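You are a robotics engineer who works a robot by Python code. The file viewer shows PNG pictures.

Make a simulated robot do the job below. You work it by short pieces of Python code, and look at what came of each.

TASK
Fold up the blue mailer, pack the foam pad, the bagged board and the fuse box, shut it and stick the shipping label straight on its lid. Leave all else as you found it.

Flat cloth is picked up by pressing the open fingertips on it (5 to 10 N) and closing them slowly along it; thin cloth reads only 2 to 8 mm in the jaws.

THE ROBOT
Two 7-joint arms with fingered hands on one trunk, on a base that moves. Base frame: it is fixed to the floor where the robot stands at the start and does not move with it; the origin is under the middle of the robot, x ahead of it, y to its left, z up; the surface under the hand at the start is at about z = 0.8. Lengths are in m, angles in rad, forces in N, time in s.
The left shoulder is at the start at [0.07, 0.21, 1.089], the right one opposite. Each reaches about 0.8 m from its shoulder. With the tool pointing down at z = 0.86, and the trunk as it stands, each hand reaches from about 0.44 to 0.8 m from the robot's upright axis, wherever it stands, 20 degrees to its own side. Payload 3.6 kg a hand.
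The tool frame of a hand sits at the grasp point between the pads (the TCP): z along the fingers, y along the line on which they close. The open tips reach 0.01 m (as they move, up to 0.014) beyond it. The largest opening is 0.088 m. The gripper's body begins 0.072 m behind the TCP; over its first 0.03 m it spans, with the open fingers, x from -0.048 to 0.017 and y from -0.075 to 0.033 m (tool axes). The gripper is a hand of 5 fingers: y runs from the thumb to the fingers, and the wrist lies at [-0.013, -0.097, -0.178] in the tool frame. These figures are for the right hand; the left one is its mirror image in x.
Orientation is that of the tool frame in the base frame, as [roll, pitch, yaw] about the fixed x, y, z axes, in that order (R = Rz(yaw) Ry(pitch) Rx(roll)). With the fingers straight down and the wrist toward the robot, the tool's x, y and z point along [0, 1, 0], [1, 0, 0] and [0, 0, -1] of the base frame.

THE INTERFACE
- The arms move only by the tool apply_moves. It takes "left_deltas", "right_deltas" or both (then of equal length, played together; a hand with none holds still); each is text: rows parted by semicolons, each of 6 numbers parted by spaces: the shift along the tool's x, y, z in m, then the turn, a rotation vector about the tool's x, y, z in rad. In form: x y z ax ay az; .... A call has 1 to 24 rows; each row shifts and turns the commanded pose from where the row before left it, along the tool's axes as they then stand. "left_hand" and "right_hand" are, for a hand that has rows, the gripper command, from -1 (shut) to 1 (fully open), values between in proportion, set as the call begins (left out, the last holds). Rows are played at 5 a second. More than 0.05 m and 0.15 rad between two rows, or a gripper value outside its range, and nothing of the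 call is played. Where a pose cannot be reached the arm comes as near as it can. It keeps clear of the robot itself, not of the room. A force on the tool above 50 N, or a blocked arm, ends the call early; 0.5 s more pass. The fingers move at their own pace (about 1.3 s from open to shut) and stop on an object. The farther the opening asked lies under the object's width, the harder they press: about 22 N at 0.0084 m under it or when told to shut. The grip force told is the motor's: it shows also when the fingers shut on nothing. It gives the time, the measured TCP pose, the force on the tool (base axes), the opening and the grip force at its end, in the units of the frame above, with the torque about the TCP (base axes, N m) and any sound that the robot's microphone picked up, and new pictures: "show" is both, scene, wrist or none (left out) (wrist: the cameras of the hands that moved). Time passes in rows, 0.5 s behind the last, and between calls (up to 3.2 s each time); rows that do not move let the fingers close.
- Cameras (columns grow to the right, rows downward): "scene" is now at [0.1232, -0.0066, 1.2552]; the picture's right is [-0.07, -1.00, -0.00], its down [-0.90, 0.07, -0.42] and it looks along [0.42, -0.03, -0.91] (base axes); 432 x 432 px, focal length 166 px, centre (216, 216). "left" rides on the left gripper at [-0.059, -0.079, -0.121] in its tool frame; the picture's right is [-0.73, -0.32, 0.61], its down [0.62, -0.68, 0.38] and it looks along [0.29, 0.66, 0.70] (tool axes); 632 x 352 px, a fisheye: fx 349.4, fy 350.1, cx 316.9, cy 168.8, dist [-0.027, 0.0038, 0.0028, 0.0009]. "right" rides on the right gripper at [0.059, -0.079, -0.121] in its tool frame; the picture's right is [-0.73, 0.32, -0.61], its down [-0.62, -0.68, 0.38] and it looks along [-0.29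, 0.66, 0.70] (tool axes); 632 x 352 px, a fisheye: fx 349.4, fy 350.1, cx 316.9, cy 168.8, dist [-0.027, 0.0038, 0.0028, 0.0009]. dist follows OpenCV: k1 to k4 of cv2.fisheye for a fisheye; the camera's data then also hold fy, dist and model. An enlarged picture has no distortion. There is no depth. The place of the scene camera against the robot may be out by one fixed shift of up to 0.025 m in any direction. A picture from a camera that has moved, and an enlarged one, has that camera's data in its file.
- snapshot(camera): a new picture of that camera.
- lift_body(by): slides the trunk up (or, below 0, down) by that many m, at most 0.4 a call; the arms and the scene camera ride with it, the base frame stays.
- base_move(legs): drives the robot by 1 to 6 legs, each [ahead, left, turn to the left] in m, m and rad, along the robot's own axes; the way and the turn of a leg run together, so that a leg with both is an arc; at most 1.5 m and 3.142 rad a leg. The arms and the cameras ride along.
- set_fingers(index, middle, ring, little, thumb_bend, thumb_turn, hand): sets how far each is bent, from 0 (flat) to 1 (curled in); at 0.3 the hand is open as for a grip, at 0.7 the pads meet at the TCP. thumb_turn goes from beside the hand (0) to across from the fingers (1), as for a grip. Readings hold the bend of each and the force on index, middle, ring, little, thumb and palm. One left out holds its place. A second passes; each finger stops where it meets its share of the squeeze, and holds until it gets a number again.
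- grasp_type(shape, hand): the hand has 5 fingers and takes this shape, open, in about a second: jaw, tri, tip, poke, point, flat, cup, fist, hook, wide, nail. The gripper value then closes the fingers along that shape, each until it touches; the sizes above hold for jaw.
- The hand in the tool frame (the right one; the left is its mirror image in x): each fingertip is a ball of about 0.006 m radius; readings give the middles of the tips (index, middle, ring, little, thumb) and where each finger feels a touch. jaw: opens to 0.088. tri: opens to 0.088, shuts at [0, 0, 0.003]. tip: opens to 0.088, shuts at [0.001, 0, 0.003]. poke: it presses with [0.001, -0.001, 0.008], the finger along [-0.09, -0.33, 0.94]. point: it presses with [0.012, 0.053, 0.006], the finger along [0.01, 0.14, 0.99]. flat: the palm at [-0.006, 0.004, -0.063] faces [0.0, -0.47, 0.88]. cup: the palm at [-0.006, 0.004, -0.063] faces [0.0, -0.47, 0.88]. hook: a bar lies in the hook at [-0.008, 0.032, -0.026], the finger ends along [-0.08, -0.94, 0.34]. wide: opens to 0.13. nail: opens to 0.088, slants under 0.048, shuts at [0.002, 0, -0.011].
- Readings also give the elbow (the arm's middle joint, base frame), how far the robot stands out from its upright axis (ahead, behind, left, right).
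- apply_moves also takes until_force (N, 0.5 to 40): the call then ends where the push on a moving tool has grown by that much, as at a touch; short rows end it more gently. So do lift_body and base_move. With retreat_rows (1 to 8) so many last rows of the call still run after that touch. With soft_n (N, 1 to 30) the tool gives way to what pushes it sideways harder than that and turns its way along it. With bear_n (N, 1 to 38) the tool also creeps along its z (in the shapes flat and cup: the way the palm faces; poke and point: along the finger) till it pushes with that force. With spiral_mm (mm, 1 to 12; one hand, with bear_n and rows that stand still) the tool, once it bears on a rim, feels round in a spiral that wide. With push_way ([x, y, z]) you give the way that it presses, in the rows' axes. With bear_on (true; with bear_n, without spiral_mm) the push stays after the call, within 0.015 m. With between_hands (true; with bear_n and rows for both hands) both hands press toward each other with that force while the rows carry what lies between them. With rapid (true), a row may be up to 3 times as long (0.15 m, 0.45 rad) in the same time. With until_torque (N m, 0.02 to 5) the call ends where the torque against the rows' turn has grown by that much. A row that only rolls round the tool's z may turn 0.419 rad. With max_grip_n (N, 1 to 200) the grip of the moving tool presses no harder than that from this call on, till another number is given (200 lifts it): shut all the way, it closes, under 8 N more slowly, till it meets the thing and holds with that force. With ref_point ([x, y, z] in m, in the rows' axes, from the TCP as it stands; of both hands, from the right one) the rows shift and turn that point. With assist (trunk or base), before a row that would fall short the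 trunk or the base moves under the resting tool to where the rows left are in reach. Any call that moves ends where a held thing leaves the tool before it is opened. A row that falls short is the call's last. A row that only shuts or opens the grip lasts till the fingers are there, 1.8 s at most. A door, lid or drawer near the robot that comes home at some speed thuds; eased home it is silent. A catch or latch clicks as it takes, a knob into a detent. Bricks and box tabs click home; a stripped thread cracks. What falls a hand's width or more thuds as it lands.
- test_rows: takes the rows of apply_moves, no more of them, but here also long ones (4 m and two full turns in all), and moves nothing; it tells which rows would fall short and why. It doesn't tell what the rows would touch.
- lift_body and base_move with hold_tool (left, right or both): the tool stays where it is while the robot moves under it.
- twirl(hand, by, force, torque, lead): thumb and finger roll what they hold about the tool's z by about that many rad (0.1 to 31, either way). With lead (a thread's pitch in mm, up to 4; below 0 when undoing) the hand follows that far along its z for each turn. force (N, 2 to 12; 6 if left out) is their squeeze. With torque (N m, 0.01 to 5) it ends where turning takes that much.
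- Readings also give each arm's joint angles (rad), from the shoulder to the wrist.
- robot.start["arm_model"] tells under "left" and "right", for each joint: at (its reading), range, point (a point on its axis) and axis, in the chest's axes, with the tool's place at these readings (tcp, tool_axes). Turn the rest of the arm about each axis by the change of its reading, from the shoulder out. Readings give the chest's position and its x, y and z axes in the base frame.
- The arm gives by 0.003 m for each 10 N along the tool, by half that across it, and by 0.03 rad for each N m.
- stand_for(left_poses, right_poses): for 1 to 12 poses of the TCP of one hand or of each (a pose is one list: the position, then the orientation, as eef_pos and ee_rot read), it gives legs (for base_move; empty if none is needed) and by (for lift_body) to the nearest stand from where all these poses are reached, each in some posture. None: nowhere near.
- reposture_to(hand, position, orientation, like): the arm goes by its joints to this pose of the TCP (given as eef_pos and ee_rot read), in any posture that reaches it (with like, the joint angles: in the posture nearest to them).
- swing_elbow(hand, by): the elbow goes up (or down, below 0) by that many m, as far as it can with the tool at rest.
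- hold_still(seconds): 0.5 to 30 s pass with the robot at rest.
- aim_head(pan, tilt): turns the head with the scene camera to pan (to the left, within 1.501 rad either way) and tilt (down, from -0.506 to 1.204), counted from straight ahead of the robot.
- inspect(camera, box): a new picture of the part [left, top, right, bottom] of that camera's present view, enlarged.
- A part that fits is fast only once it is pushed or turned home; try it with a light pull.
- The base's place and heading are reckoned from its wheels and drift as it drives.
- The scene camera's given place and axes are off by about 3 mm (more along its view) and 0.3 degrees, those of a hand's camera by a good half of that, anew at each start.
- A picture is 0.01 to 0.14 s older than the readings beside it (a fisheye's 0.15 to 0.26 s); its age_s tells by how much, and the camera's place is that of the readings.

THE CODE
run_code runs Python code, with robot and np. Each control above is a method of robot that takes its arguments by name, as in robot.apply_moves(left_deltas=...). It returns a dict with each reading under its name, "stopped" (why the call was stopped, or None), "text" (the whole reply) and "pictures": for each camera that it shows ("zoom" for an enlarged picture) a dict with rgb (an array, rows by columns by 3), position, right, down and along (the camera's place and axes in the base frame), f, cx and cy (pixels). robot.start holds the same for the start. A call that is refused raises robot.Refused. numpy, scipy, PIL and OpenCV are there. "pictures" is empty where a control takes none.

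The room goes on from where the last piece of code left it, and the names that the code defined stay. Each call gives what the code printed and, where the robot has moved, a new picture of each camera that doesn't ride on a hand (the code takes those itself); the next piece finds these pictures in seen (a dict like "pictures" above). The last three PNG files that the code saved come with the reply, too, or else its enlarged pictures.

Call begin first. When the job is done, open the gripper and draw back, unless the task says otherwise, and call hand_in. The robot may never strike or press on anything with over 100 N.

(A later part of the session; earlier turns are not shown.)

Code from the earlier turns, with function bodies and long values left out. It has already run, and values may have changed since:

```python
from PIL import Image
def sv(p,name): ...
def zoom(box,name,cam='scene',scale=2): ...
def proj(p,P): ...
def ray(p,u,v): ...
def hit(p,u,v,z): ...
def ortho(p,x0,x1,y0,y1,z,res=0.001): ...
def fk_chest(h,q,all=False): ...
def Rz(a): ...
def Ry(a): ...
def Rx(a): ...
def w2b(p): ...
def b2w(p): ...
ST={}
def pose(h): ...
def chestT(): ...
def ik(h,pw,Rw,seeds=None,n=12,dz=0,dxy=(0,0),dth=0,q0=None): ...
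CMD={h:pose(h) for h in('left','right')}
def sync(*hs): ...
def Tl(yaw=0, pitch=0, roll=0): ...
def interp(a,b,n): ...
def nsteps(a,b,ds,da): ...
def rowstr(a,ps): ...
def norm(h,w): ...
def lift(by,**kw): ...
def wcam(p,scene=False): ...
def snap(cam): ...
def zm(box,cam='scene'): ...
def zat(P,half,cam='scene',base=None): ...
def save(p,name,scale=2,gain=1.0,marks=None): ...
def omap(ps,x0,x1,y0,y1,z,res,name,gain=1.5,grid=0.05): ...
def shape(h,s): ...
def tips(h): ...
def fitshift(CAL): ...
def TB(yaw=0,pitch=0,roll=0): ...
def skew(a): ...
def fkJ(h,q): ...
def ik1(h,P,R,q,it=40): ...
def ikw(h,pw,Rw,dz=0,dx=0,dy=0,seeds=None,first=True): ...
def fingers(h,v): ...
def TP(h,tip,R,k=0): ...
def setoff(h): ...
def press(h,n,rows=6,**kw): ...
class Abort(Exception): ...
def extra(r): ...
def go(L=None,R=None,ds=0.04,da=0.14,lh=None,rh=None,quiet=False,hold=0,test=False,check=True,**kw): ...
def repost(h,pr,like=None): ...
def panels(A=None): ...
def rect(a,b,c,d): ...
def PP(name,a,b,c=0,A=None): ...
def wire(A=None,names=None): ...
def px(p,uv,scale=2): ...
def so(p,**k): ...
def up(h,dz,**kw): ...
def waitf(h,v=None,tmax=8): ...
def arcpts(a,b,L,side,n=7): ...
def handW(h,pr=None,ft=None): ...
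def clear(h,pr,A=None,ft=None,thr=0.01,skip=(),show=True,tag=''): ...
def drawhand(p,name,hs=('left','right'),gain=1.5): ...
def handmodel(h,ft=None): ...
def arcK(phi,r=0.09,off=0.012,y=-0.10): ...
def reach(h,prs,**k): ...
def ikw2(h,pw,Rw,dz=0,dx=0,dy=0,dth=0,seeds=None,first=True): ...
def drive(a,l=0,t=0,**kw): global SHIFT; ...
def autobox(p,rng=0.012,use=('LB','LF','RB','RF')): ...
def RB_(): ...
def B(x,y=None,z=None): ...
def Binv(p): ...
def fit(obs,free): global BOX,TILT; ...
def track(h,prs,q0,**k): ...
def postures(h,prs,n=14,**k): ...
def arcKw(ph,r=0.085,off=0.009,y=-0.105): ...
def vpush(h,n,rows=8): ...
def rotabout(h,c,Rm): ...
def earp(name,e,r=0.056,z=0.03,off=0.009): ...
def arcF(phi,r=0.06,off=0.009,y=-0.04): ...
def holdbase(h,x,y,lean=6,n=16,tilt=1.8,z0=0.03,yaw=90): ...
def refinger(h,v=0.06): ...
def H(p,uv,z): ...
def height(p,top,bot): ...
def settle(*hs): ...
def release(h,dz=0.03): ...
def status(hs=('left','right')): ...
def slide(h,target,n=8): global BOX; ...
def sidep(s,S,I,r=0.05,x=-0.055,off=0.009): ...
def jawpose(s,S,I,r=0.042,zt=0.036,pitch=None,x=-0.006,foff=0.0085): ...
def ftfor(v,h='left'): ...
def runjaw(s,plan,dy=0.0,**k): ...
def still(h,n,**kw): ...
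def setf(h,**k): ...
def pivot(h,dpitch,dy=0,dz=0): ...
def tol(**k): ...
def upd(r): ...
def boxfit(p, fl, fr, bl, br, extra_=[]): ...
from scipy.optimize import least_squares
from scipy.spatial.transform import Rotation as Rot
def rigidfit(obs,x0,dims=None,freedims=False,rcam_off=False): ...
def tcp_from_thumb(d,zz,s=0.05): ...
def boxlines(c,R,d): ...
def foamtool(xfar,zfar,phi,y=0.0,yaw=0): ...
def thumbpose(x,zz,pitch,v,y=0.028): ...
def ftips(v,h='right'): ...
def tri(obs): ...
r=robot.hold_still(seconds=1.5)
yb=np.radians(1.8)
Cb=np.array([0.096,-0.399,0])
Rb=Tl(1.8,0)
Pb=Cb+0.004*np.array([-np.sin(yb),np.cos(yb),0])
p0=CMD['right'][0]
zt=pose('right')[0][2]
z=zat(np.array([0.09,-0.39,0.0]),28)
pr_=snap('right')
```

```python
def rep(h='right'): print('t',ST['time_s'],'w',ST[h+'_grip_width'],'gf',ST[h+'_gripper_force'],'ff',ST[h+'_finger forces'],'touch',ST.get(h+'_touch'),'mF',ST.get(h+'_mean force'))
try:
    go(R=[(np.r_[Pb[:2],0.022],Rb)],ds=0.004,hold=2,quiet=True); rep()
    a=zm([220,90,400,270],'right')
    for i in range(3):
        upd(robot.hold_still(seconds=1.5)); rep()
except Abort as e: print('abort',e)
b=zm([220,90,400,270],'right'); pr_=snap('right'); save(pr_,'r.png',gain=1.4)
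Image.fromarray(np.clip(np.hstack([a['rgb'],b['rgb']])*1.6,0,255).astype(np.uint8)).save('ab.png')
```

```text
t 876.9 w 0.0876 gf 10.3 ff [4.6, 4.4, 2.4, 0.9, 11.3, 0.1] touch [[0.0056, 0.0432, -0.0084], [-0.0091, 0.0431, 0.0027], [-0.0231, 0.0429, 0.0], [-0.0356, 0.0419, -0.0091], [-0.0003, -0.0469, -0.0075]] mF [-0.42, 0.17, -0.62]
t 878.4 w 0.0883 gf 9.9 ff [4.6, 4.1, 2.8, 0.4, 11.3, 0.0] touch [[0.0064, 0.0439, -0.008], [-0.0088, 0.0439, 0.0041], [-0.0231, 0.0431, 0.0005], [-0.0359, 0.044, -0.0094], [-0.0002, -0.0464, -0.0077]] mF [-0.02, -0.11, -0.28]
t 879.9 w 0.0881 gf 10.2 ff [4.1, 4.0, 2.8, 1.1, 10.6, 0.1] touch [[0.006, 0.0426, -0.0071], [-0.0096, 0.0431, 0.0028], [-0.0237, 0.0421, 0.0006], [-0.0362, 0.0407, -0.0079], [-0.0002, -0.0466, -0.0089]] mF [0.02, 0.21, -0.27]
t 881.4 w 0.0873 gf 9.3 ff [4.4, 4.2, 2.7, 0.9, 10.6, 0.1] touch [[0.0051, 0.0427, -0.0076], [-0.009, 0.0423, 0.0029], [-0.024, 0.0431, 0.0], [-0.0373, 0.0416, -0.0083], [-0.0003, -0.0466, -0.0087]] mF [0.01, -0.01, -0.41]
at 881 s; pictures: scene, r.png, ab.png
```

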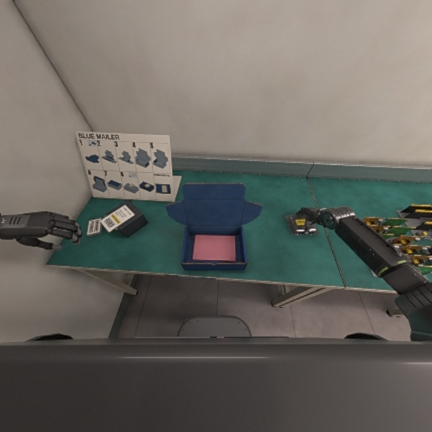

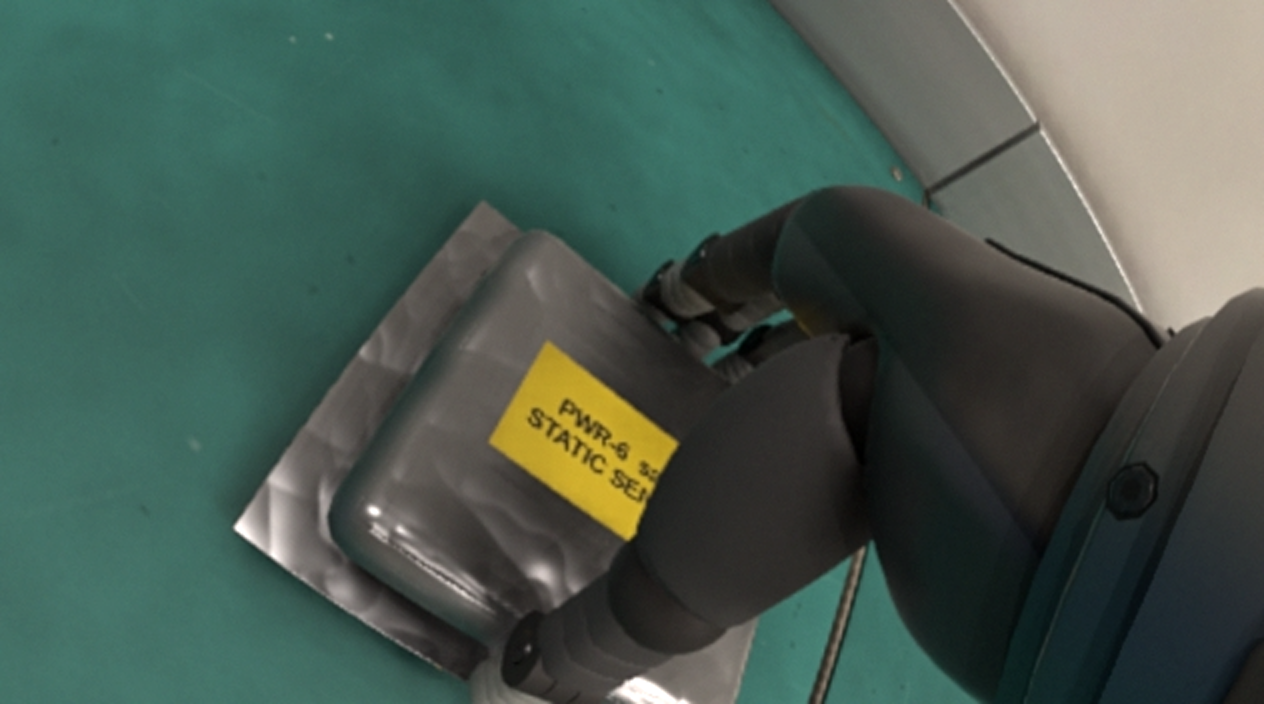

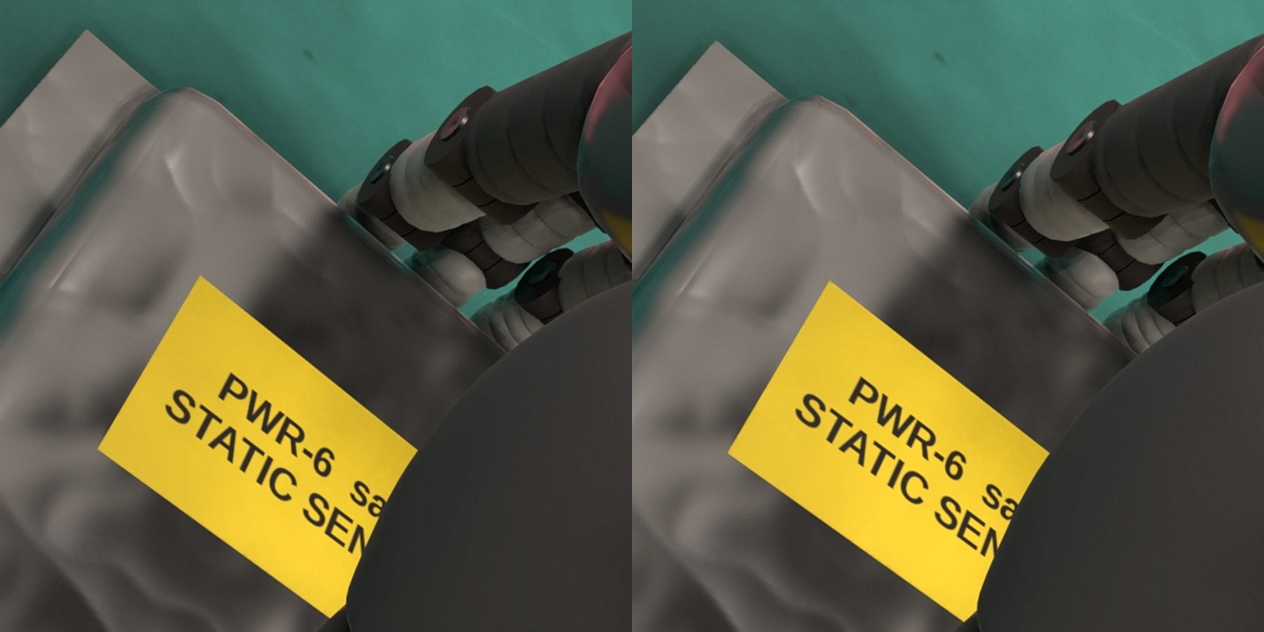

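```python
path=[(np.array([0.0,-0.33,0.045]),Tl(0,3)),(np.array([-0.04,-0.23,0.105]),Tl(0,8)),(np.array([-0.04,-0.08,0.105]),Tl(0,8)),(B(0.0,0.032,0.103),TB(0,6)),(B(0.005,0.032,0.04),TB(0,0))]
for pr in path: clear('right',pr,thr=0.02)
try:
    go(R=path,ds=0.025,da=0.08); rep()
    go(R=[(B(0.005,0.032,0.018),TB(0,0))],ds=0.004,until_force=2,hold=1); rep()
except Abort as e: print('abort',e)
z=zat(B(0,0,0.05),55); save(z,'z.png',gain=1.6); pr_=snap('right'); save(pr_,'r.png',gain=1.6)
```

```text
r 
 r 
 r F/thumbtip:16
 r 
 r K/middle:13 LID/middle:15 K/indextip:15 K/index:16 K/middletip:18 F/thumbtip:18 K/ringtip:18 K/ring:19
R p [-0.0274  0.0314  0.039 ] err [-1.9  0.4 -1. ] 0.4deg F [ 0.8 -0.3 -0.4] w 0.0872 ff [3.7, 3.6, 3.0, 0.5, 10.0, 0.0] q [ 0.06 -0.02 -0.76  1.79 -0.41 -1.37  0.76] el [-0.33 -0.18  0.17]
t 887.2 w 0.0872 gf 9.4 ff [3.7, 3.6, 3.0, 0.5, 10.0, 0.0] touch [[0.0066, 0.0425, -0.0062], [-0.01, 0.0433, 0.0025], [-0.0226, 0.0431, -0.0004], [-0.0374, 0.0427, -0.008], [0.0009, -0.0464, -0.0067]] mF [0.01, -0.01, -0.41]
  >> stopped in row 6 (right hand): the force on the tool changed by as much as was asked; the commanded pose now lies on the row's line, as far along as the tool got
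R p [-0.0245  0.03    0.0256] err [ 1.  -1.   7.6] 0.3deg F [-1.3  1.1  0.6] w 0.0812 ff [4.2, 4.2, 2.2, 0.0, 9.9, 0.0] q [ 0.05 -0.02 -0.76  1.74 -0.41 -1.32  0.77] el [-0.33 -0.18  0.17]
t 888.9 w 0.0812 gf 9.7 ff [4.2, 4.2, 2.2, 0.0, 9.9, 0.0] touch [[0.0062, 0.0432, -0.0064], [-0.0098, 0.0432, 0.0033], [-0.0247, 0.043, 0.0007], None, [-0.0003, -0.0469, -0.0076]] mF [0.01, -0.01, -0.41]
at 889 s; pictures: scene, z.png, r.png
```

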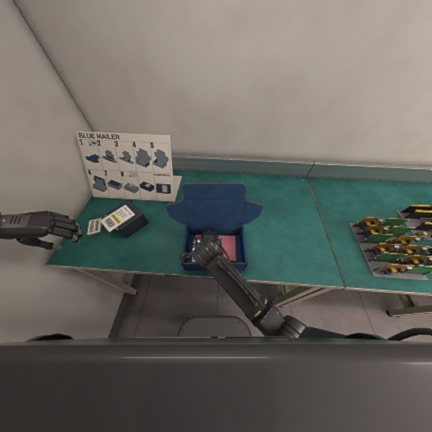

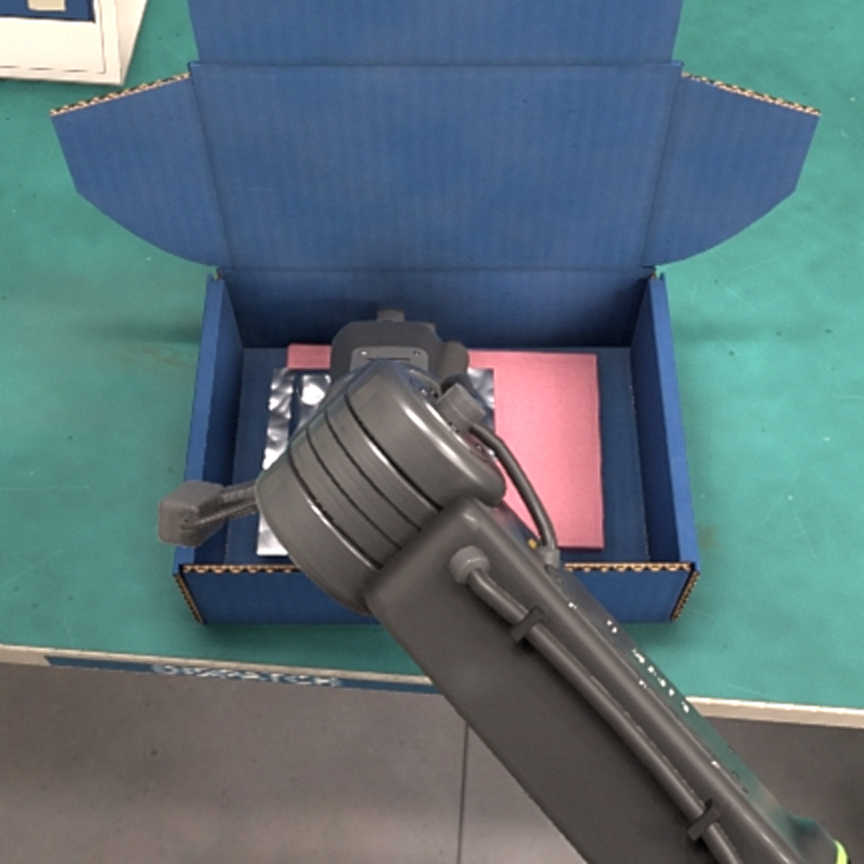

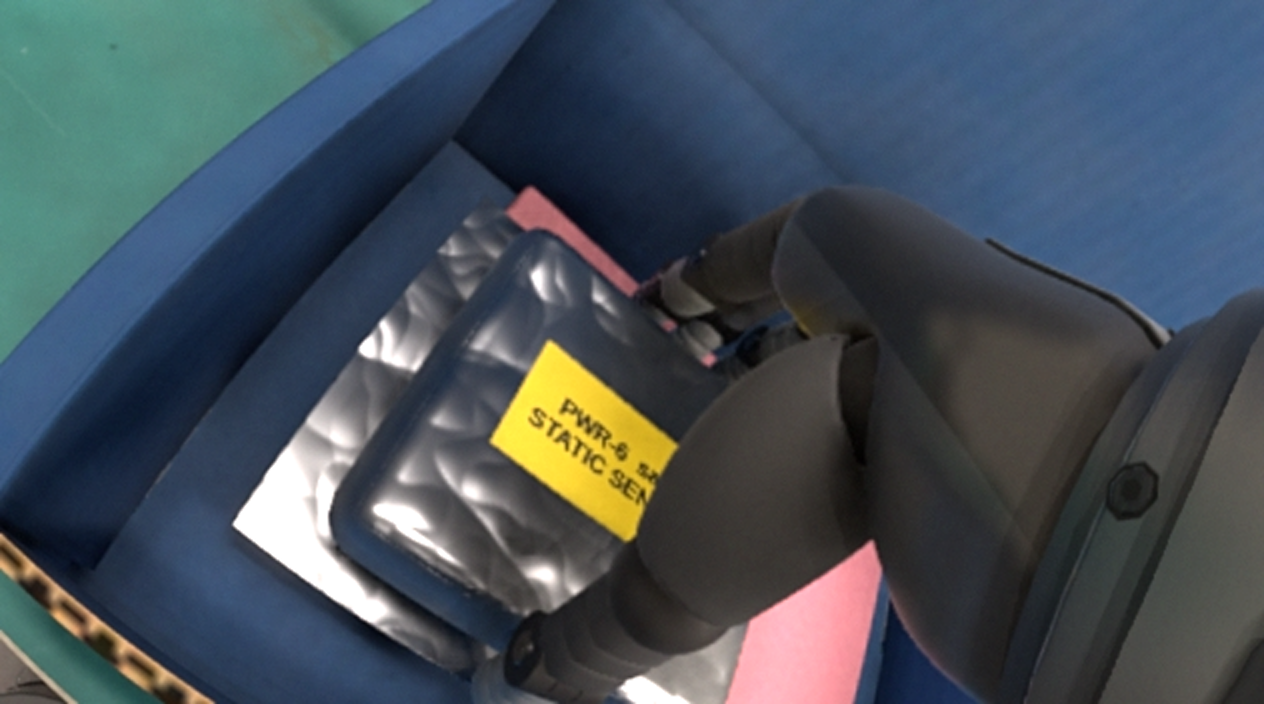

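```python
try:
    go(R=[(B(0.005,0.031,0.029),TB()),(B(0.010,0.026,0.029),TB())],ds=0.003,quiet=True)
    go(R=[(B(0.010,0.026,0.022),TB())],ds=0.002,until_force=2,hold=1); rep()
    sync('right')
    go(R=[CMD['right']],rh=0.52,hold=5); rep()
    go(R=[(B(0.008,0.026,0.055),TB())],ds=0.008,until_force=4)
    go(R=[(B(0.0,0.026,0.10),TB(0,6)),(B(-0.02,0.0,0.14),TB(0,22))],ds=0.02)
    go(R=[(np.array([-0.03,-0.2,0.17]),Tl(0,25)),(np.array([-0.02,-0.3,0.19]),Tl(0,25))])
except Abort as e: print('abort',e)
z=zat(B(0,0,0.05),55); save(z,'z.png',gain=1.6)
zf=zat(np.array([0.08,0.48,0.02]),30); save(zf,'zf.png',gain=1.5)
```

```text
>> stopped in row 5 (right hand): the force on the tool changed by as much as was asked; the commanded pose now lies on the row's line, as far along as the tool got
R p [-0.022   0.0265  0.0255] err [-1.5  1.5  3.5] 0.4deg F [-0.4  0.1 -0.5] w 0.0868 ff [4.7, 4.2, 2.2, 0.0, 10.0, 0.1] q [ 0.06 -0.01 -0.75  1.74 -0.41 -1.32  0.76] el [-0.33 -0.18  0.17]
t 891.7 w 0.0868 gf 10.1 ff [4.7, 4.2, 2.2, 0.0, 10.0, 0.1] touch [[0.0068, 0.0421, -0.0066], [-0.0096, 0.0429, 0.0028], [-0.0243, 0.0435, 0.0002], None, [0.0004, -0.0468, -0.0076]] mF [0.01, -0.01, -0.41]
R p [-0.0222  0.0265  0.0256] err [-0.1 -0.1  0.1] 0.0deg F [-0.2  0.3  0.5] w 0.0961 ff [0.2, 0.0, 0.0, 0.0, 0.1, 0.1] q [ 0.06 -0.01 -0.75  1.74 -0.41 -1.32  0.76] el [-0.33 -0.18  0.17]
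t 894.2 w 0.0961 gf 0.0 ff [0.2, 0.0, 0.0, 0.0, 0.1, 0.1] touch [[0.0068, 0.0421, -0.0066], [-0.0096, 0.0429, 0.0028], [-0.0243, 0.0435, 0.0002], None, [0.0004, -0.0468, -0.0076]] mF [0.14, 0.11, 0.34]
R p [-0.025   0.0254  0.0538] err [-2.5  0.4 -1.2] 0.4deg F [0.6 0.5 0.1] w 0.0961 ff [0.0, 0.0, 0.0, 0.0, 0.0, 0.1] q [ 0.06 -0.02 -0.75  1.84 -0.4  -1.4   0.72] el [-0.33 -0.19  0.17]
R p [-0.0518 -0.0014  0.1388] err [-1.3 -0.4 -1.2] 0.2deg F [ 0.2 -0.1  0.7] w 0.0961 ff [0.1, 0.0, 0.0, 0.0, 0.0, 0.1] q [-0.13  0.1  -0.85  2.19 -0.76 -1.27  0.76] el [-0.39 -0.22  0.16]
R p [-0.022  -0.3013  0.1888] err [-2.  -1.3 -1.2] 0.2deg F [ 0.2 -0.4  0.2] w 0.0961 ff [0.0, 0.0, 0.0, 0.0, 0.0, 0.1] q [-0.55  0.9   0.13  2.41  0.12 -0.8   0.82] el [-0.45 -0.45  0.3 ]
at 900 s; pictures: scene, z.png, zf.png
```

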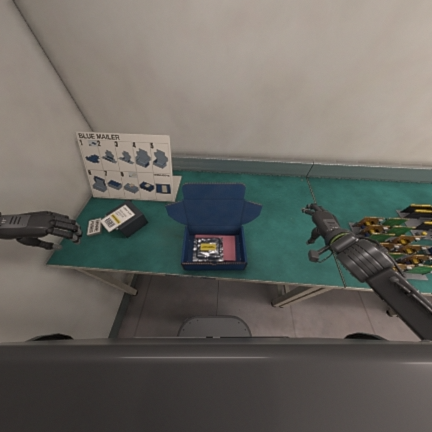

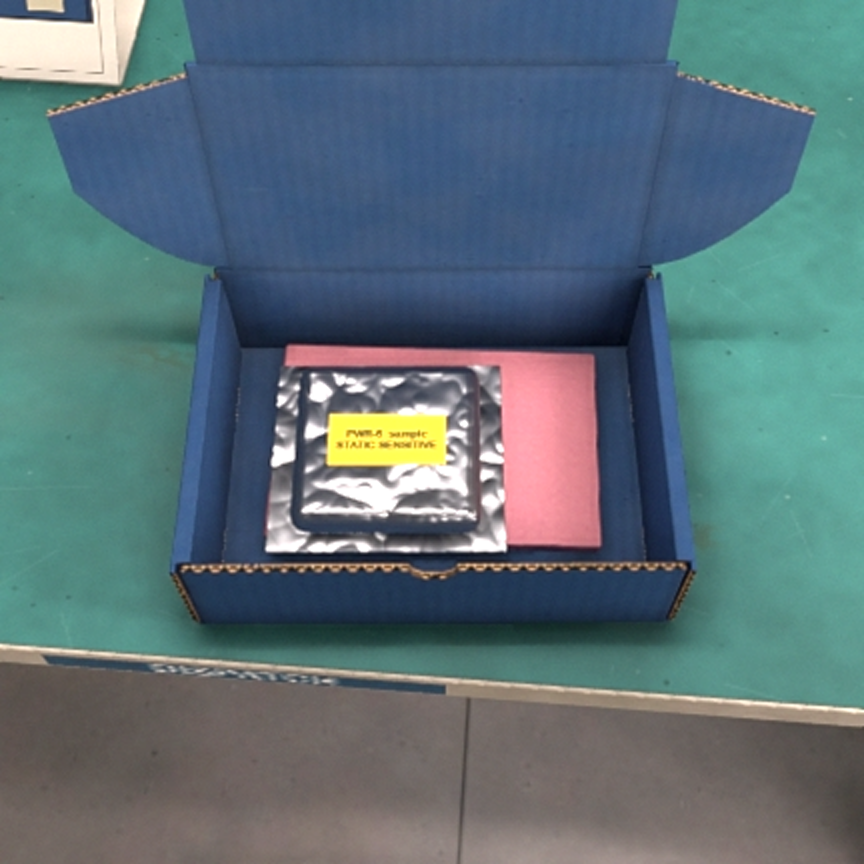

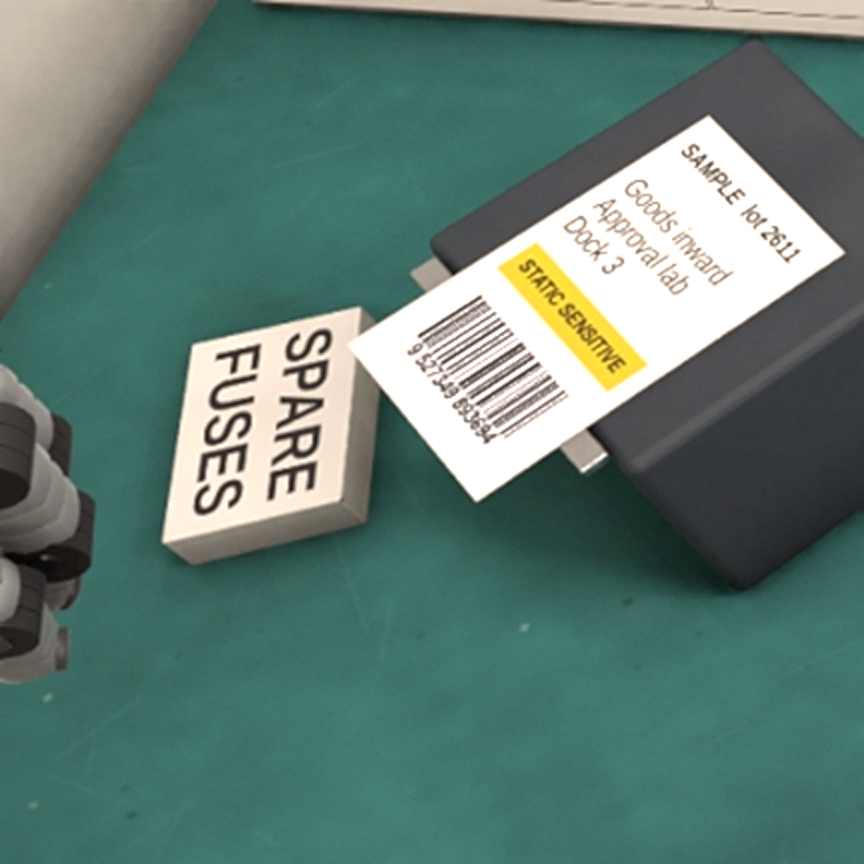

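```python
obs=[(zf,(1,1,1),(191,343)),(zf,(1,-1,1),(360,306)),(zf,(-1,-1,1),(342,503)),(zf,(-1,1,1),(162,543)),(zf,(-1,1,-1),(191,565)),(zf,(-1,-1,-1),(365,522))]
def res(x):
    c=np.array([x[0],x[1],-0.001+x[5]/2]);R=Rot.from_euler('z',x[2]).as_matrix();d=np.array(x[3:6])
    return np.concatenate([np.ravel(proj(p,c+R@(np.array(s)*d/2)))*2+0.5-np.array(uv) for p,s,uv in obs])
o=least_squares(res,[0.08,0.53,0.3,0.07,0.045,0.015]); print(o.x.round(4),np.degrees(o.x[2]),o.fun.round(1)); FU=o.x.copy()
LC=[np.array(H(zf,uv,0.0725)) for uv in [(348,345),(477,502),(845,252),(709,115)]]; print(np.round(LC,4))
print('bag',[Binv(np.array(H(z,uv,0.013))).round(3) for uv in [(278,366),(501,366),(506,552),(266,552)]])
print(pose('left')[0], ST['left_joint angles'])
Cf=np.array([FU[0],FU[1],0.011]); yf=np.degrees(FU[2])
for yaw in (yf,yf-90):
  for pit in (0,15):
    print(yaw,pit,[ (dy,reach('left',[(Cf,Tl(yaw,pit))],dy=dy)) for dy in (0,0.1,0.2)])
```

```text
[0.0878 0.5375 0.305  0.0763 0.0499 0.0134] 17.472721938416633 [ 1.3  1.2  0.4 -1.  -1.4 -2.5  0.5  1.4 -0.9  0.7  0.3  0.2]
[[0.0756 0.4724 0.0725]
 [0.0232 0.4159 0.0725]
 [0.1083 0.3381 0.0725]
 [0.161  0.395  0.0725]]
bag [array([0.058, 0.084, 0.013]), array([ 0.058, -0.038,  0.013]), array([-0.047, -0.037,  0.013]), array([-0.046,  0.083,  0.013])]
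[-0.1235  0.3613  0.2707] [0.363, 2.063, -0.902, 2.093, 2.862, -0.817, -1.805]
17.472721938416633 0 [(0, '#'), (0.1, '#'), (0.2, '#')]
17.472721938416633 15 [(0, '#'), (0.1, '#'), (0.2, '#')]
-72.52727806158336 0 [(0, '.'), (0.1, '.'), (0.2, '#')]
-72.52727806158336 15 [(0, '.'), (0.1, '.'), (0.2, '#')]
at 900 s; pictures: none, as the robot has not moved
```

```python
Rf_=Tl(yf,0); exf=np.array([np.cos(FU[2]),np.sin(FU[2]),0]); eyf=np.array([-np.sin(FU[2]),np.cos(FU[2]),0])
Pf=np.array([FU[0],FU[1],0])-0.004*eyf
p1=[(np.array([-0.08,0.40,0.23]),Tl(-30,10)),(np.array([0.0,0.50,0.16]),Tl(5,8)),(Pf+[0,0,0.10],Rf_),(Pf+[0,0,0.01],Rf_)]
go(L=p1,test=True)
o=ikw2('left',Pf+[0,0,0.01],Rf_,seeds=[np.array([0.33,0.85,-0.57,1.31,0.82,-0.66,0.18])]); print(o)
o=ikw2('left',np.array([-0.05,0.36,0.25]),Tl(0,15),seeds=[np.array([-0.4,1.1,0.1,2.2,0.3,-0.7,0.8])]); print(o)
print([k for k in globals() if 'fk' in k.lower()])
```

```text
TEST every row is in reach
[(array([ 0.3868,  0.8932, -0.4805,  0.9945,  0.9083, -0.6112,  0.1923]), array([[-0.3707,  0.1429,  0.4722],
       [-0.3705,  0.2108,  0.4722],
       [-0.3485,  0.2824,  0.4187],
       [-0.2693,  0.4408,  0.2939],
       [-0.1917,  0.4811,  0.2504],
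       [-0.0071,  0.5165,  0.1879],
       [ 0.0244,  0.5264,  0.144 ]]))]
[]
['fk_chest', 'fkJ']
at 900 s; pictures: scene
```

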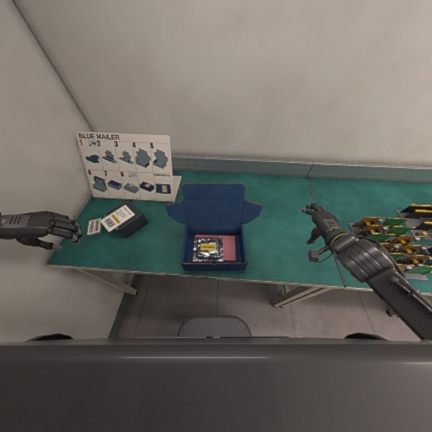

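```python
go(L=p1[:1],lh=1,ds=0.03,da=0.1,max_grip_n=200)
go(L=p1[1:3],ds=0.03,da=0.1,hold=2)
pl=snap('left'); save(pl,'l.png',gain=1.3); p=snap('scene'); save(p,'s.png')
omap([pl],-0.0,0.2,0.42,0.64,0.0124,0.0003,'o1.png',grid=0.02,gain=1.2)
```

```text
L p [-0.0803  0.4     0.2304] err [-0.3  0.   0.4] 0.4deg F [-0.5 -0.4  0.3] w 0.0805 ff [0.0, 0.0, 0.0, 0.1, 0.0, 0.0] q [ 0.64  1.99 -1.23  2.16  2.51 -0.25 -1.13] el [-0.42  0.5   0.56]
L p [0.0869 0.5343 0.0982] err [-2.1  0.6 -1.8] 0.2deg F [0.5 0.4 0. ] w 0.0805 ff [0.0, 0.0, 0.1, 0.1, 0.0, 0.0] q [ 0.92  1.27 -1.35  1.3   1.1  -0.54  0.62] el [-0.27  0.5   0.4 ]
at 907 s; pictures: scene, l.png, s.png, o1.png
```

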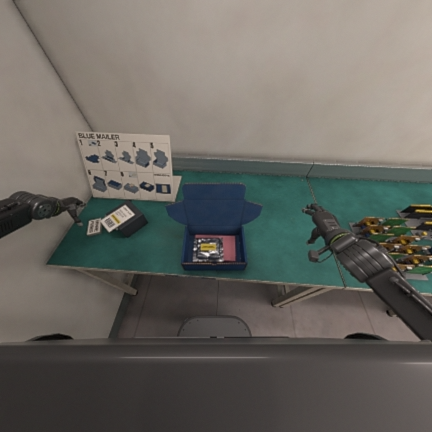

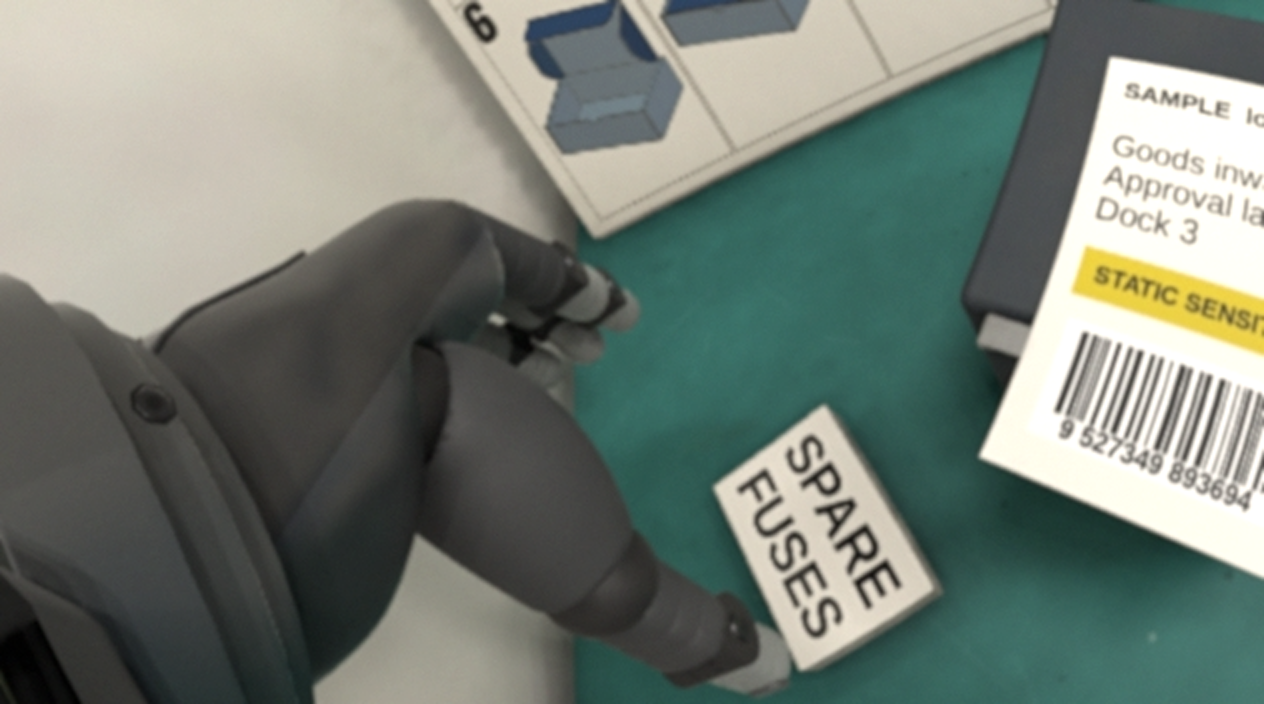

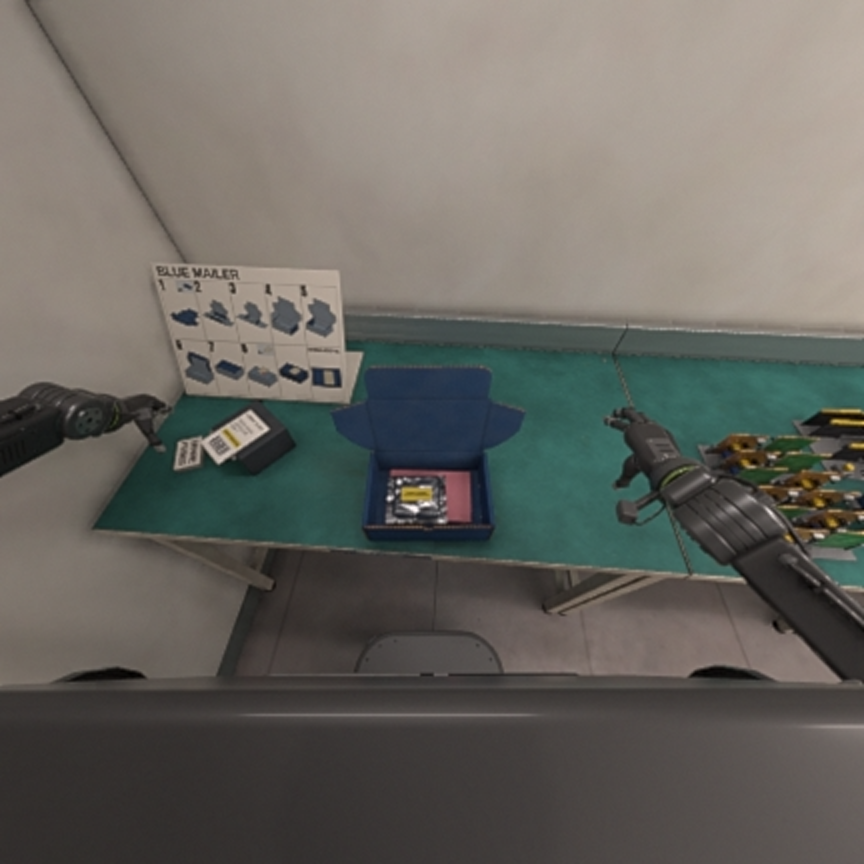

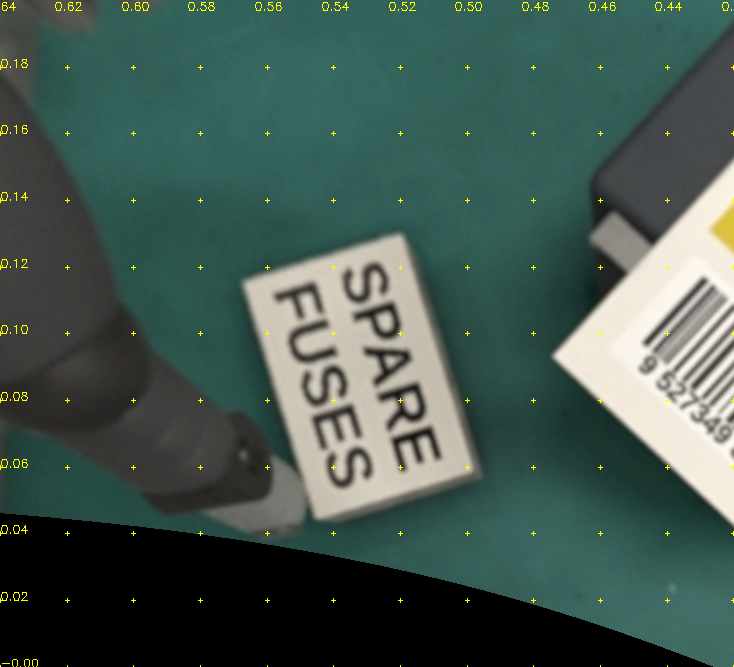

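```python
shape('left','wide')
Pf=np.array([0.0877,0.535,0])-0.003*eyf
go(L=[(Pf+[0,0,0.06],Rf_)],lh=0.45,hold=3,ds=0.02); print(np.round(ST['left_fingertips'],4))
go(L=[(Pf+[0,0,0.028],Rf_)],ds=0.01,hold=6,until_force=4)
pl=snap('left'); save(pl,'l.png',gain=1.3); z=zat(np.array([0.08,0.5,0.04]),30); save(z,'z.png',gain=1.5)
omap([pl],-0.0,0.2,0.42,0.64,0.0124,0.0003,'o1.png',grid=0.02,gain=1.2); print(tips('left').round(4))
```

```text
L p [0.0888 0.5307 0.0583] err [ 0.2 -1.4 -1.7] 0.2deg F [-0.2  0.2  0. ] w 0.096 ff [0.1, 0.1, 0.0, 0.0, 0.1, 0.0] q [ 0.85  1.19 -1.36  1.2   1.08 -0.45  0.63] el [-0.26  0.49  0.39]
[[-0.0054  0.0516  0.001 ]
 [ 0.0086  0.0534  0.002 ]
 [ 0.0229  0.053  -0.0016]
 [ 0.0362  0.0518 -0.0191]
 [ 0.0005 -0.0528  0.0002]]
L p [0.0877 0.5311 0.029 ] err [-0.9 -1.   1. ] 0.2deg F [ 0.6 -0.  -0.1] w 0.096 ff [0.0, 0.0, 0.0, 0.1, 0.0, 0.0] q [ 0.81  1.13 -1.37  1.1   1.09 -0.39  0.61] el [-0.25  0.48  0.37]
[[0.1385 0.5415 0.028 ]
 [0.136  0.5554 0.027 ]
 [0.1313 0.569  0.0306]
 [0.125  0.581  0.047 ]
 [0.0372 0.5157 0.0288]]
at 915 s; pictures: scene, l.png, z.png, o1.png
```

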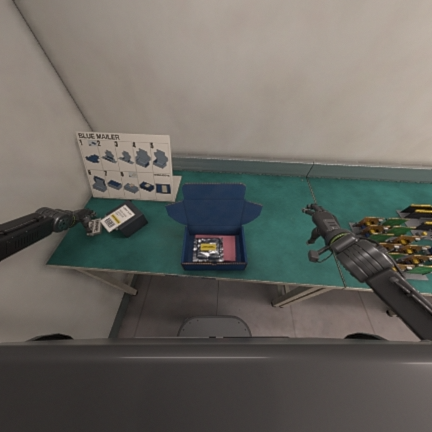

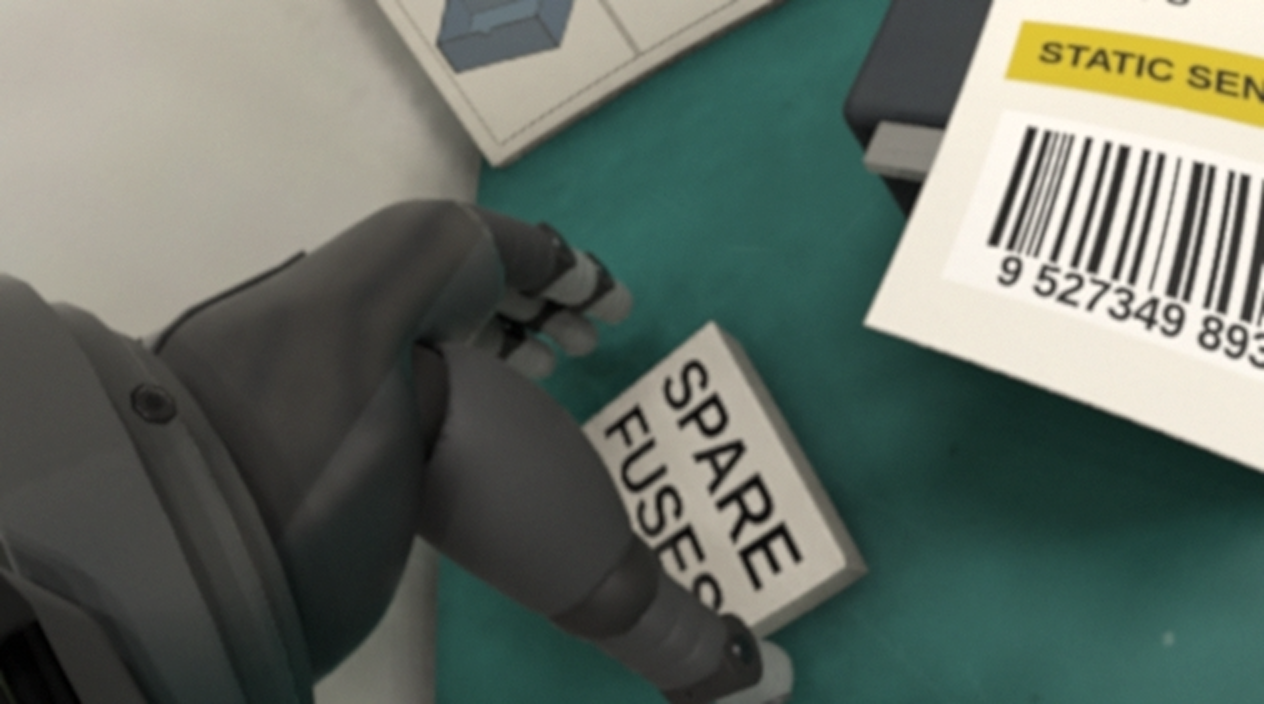

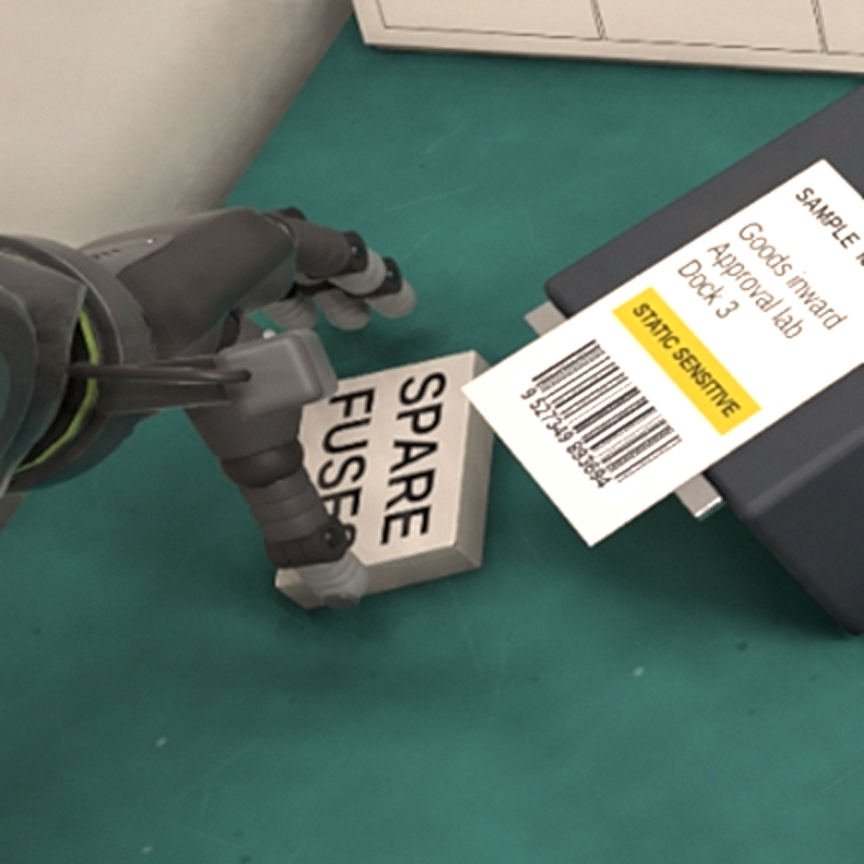

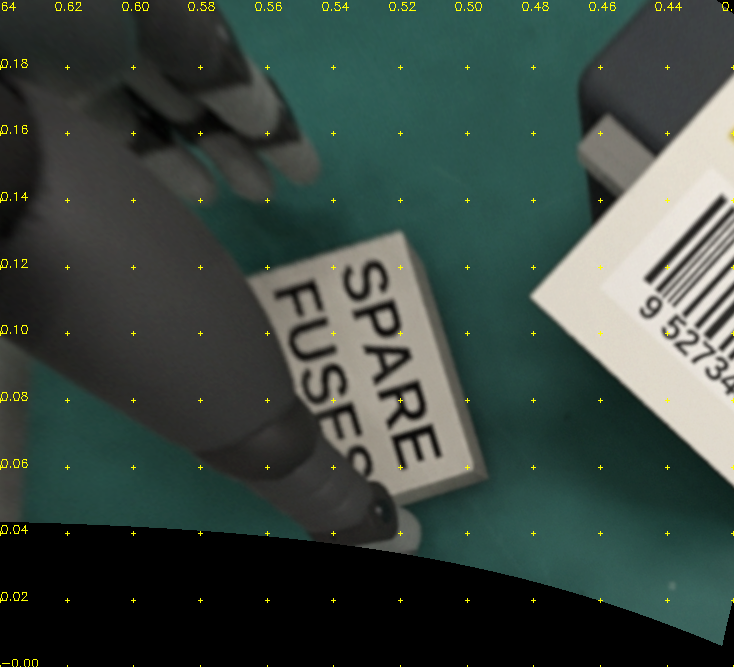

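```python
go(L=[(Pf+[0,0,0.013],Rf_)],ds=0.006,until_force=3,quiet=True)
go(L=[(Pf+[0,0,0.0],Rf_)],ds=0.002,until_force=2.5,hold=1)
zt=pose('left')[0][2]; print(zt)
go(L=[(np.r_[Pf[:2],zt+0.0015],Rf_)],ds=0.002,hold=2)
go(L=[CMD['left']],lh=-1,hold=9,max_grip_n=8); rep('left'); print(tips('left').round(4))
try:
    go(L=[(np.r_[Pf[:2],0.02],Rf_)],ds=0.004,hold=2,quiet=True); rep('left')
    a=zm([260,130,460,330],'left')
    for i in range(2):
        upd(robot.hold_still(seconds=2)); rep('left')
    b=zm([260,130,460,330],'left')
    Image.fromarray(np.clip(np.hstack([a['rgb'],b['rgb']])*1.3,0,255).astype(np.uint8)).save('ab.png')
except Abort as e: print('abort',e)
z=zat(np.array([0.08,0.5,0.04]),30); save(z,'z.png',gain=1.5)
```

```text
>> stopped in row 5 (left hand): the force on the tool changed by as much as was asked; the commanded pose now lies on the row's line, as far along as the tool got
L p [0.0884 0.5335 0.0075] err [-0.2  1.4  7.5] 0.2deg F [-0.2 -0.2  1.1] w 0.0959 ff [0.0, 1.5, 0.0, 0.0, 0.0, 0.1] q [ 0.79  1.07 -1.38  1.    1.14 -0.34  0.55] el [-0.25  0.47  0.36]
0.007499999999999951
L p [0.0891 0.5327 0.0096] err [0.5 0.6 0.6] 0.1deg F [ 0.4 -0.1 -1. ] w 0.0959 ff [0.0, 0.0, 0.1, 0.0, 0.1, 0.0] q [ 0.79  1.08 -1.37  1.02  1.13 -0.35  0.56] el [-0.24  0.47  0.35]
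L p [0.0875 0.5321 0.0094] err [-1.1 -0.1  0.4] 0.1deg F [-0.8 -1.2  2.2] w 0.0778 ff [2.5, 3.6, 1.5, 0.1, 7.0, 0.0] q [ 0.79  1.08 -1.37  1.02  1.13 -0.35  0.56] el [-0.24  0.47  0.35]
t 920.9 w 0.0778 gf 8.4 ff [2.5, 3.6, 1.5, 0.1, 7.0, 0.0] touch [[-0.0051, 0.036, -0.0039], [0.0091, 0.0374, 0.0048], [0.0234, 0.0362, -0.0003], None, [-0.0001, -0.0395, -0.005]] mF [-0.24, -0.38, 1.57]
[[0.1315 0.5408 0.0052]
 [0.1231 0.5526 0.0062]
 [0.1185 0.5666 0.0094]
 [0.113  0.5776 0.0209]
 [0.0441 0.5184 0.0068]]
t 922.0 w 0.0778 gf 8.3 ff [2.2, 2.9, 1.6, 0.0, 6.8, 0.0] touch [[-0.005, 0.0364, -0.0044], [0.0088, 0.0361, 0.0025], [0.0234, 0.0357, -0.0007], None, [-0.0001, -0.0395, -0.0055]] mF [0.36, -0.06, -0.52]
t 924.0 w 0.078 gf 7.3 ff [2.0, 2.9, 1.6, 0.0, 6.7, 0.0] touch [[-0.0049, 0.0363, -0.0039], [0.0099, 0.0372, 0.0032], [0.0245, 0.0363, -0.0001], None, [0.0004, -0.0382, -0.0049]] mF [-0.12, -0.14, 0.04]
t 926.0 w 0.078 gf 8.0 ff [2.0, 2.8, 1.4, 0.0, 6.1, 0.1] touch [[-0.0059, 0.0359, -0.0047], [0.0091, 0.0357, 0.0033], [0.0235, 0.0357, -0.0005], None, [0.0008, -0.0383, -0.0046]] mF [-0.07, 0.05, -0.21]
at 926 s; pictures: scene, ab.png, z.png
```

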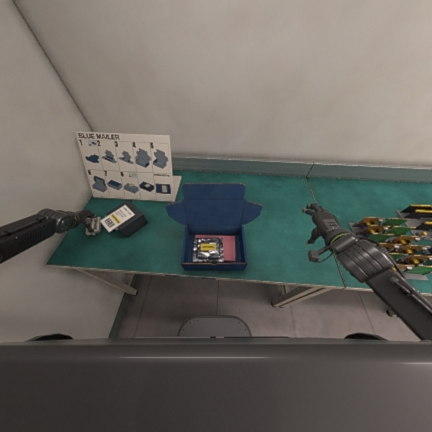

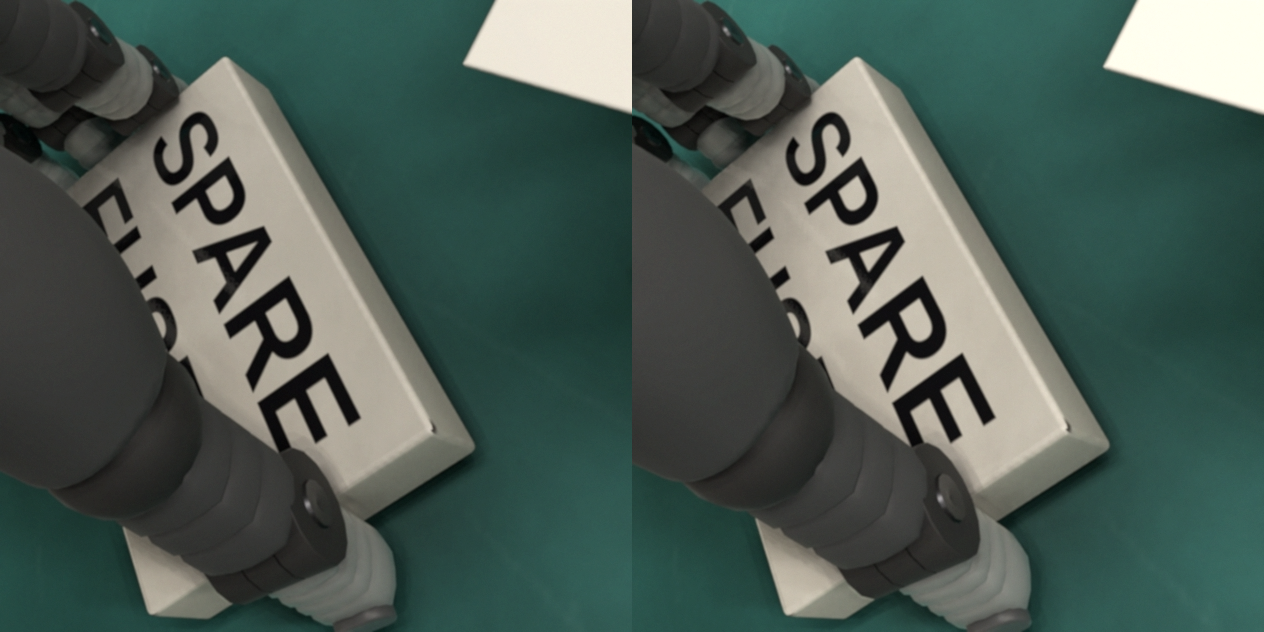

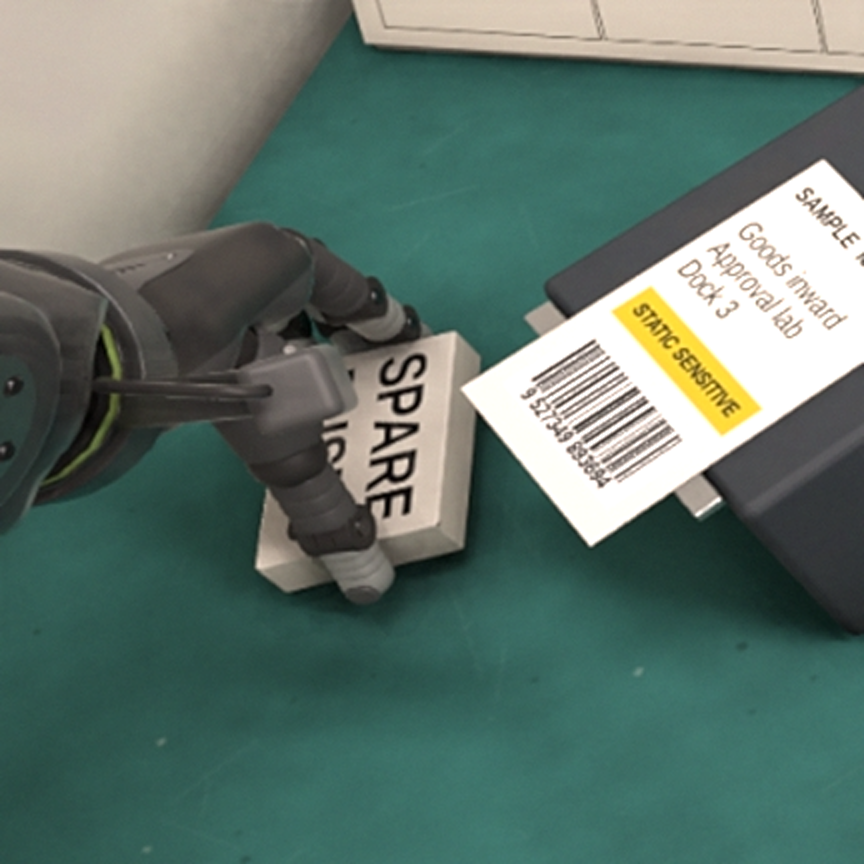

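```python
path=[(np.r_[Pf[:2],0.06]+[0,0.005,0],Rf_),(np.array([0.06,0.53,0.115]),Tl(10,4)),(np.array([-0.03,0.38,0.115]),Tl(0,8)),(np.array([-0.04,0.2,0.11]),Tl(0,12)),(np.array([-0.035,-0.02,0.105]),Tl(0,12)),(B(0.004,-0.066,0.10),TB(0,8)),(B(0.010,-0.0665,0.04),TB(0,0)),(B(0.010,-0.0665,0.02),TB(0,0))]
for pr in path: clear('left',pr,thr=0.02)
go(L=path,test=True,ds=0.05)
```

```text
l 
 l 
 l 
 l 
 l 
 l 
 l K/middle:11 LID/middle:12 K/index:15 K/indextip:16 K/ring:17
 l base/thumbtip:6 base/indextip:6 base/middletip:7 table/thumbtip:9 table/indextip:9 table/middletip:10 K/middle:10 base/ringtip:11 table/ringtip:13 K/index:14 K/indextip:15 K/ring:16 base/thumb:18 base/index:18 base/middle:18 LID/middle:18
TEST left hand would fall short: row 17 (row 17: the arm would meet the robot's body; short by 0.004 m and 0.0 rad; another posture of the arm reaches the last pose; with assist the robot looks for a place from which the rows are in reach)
at 926 s; pictures: scene
```

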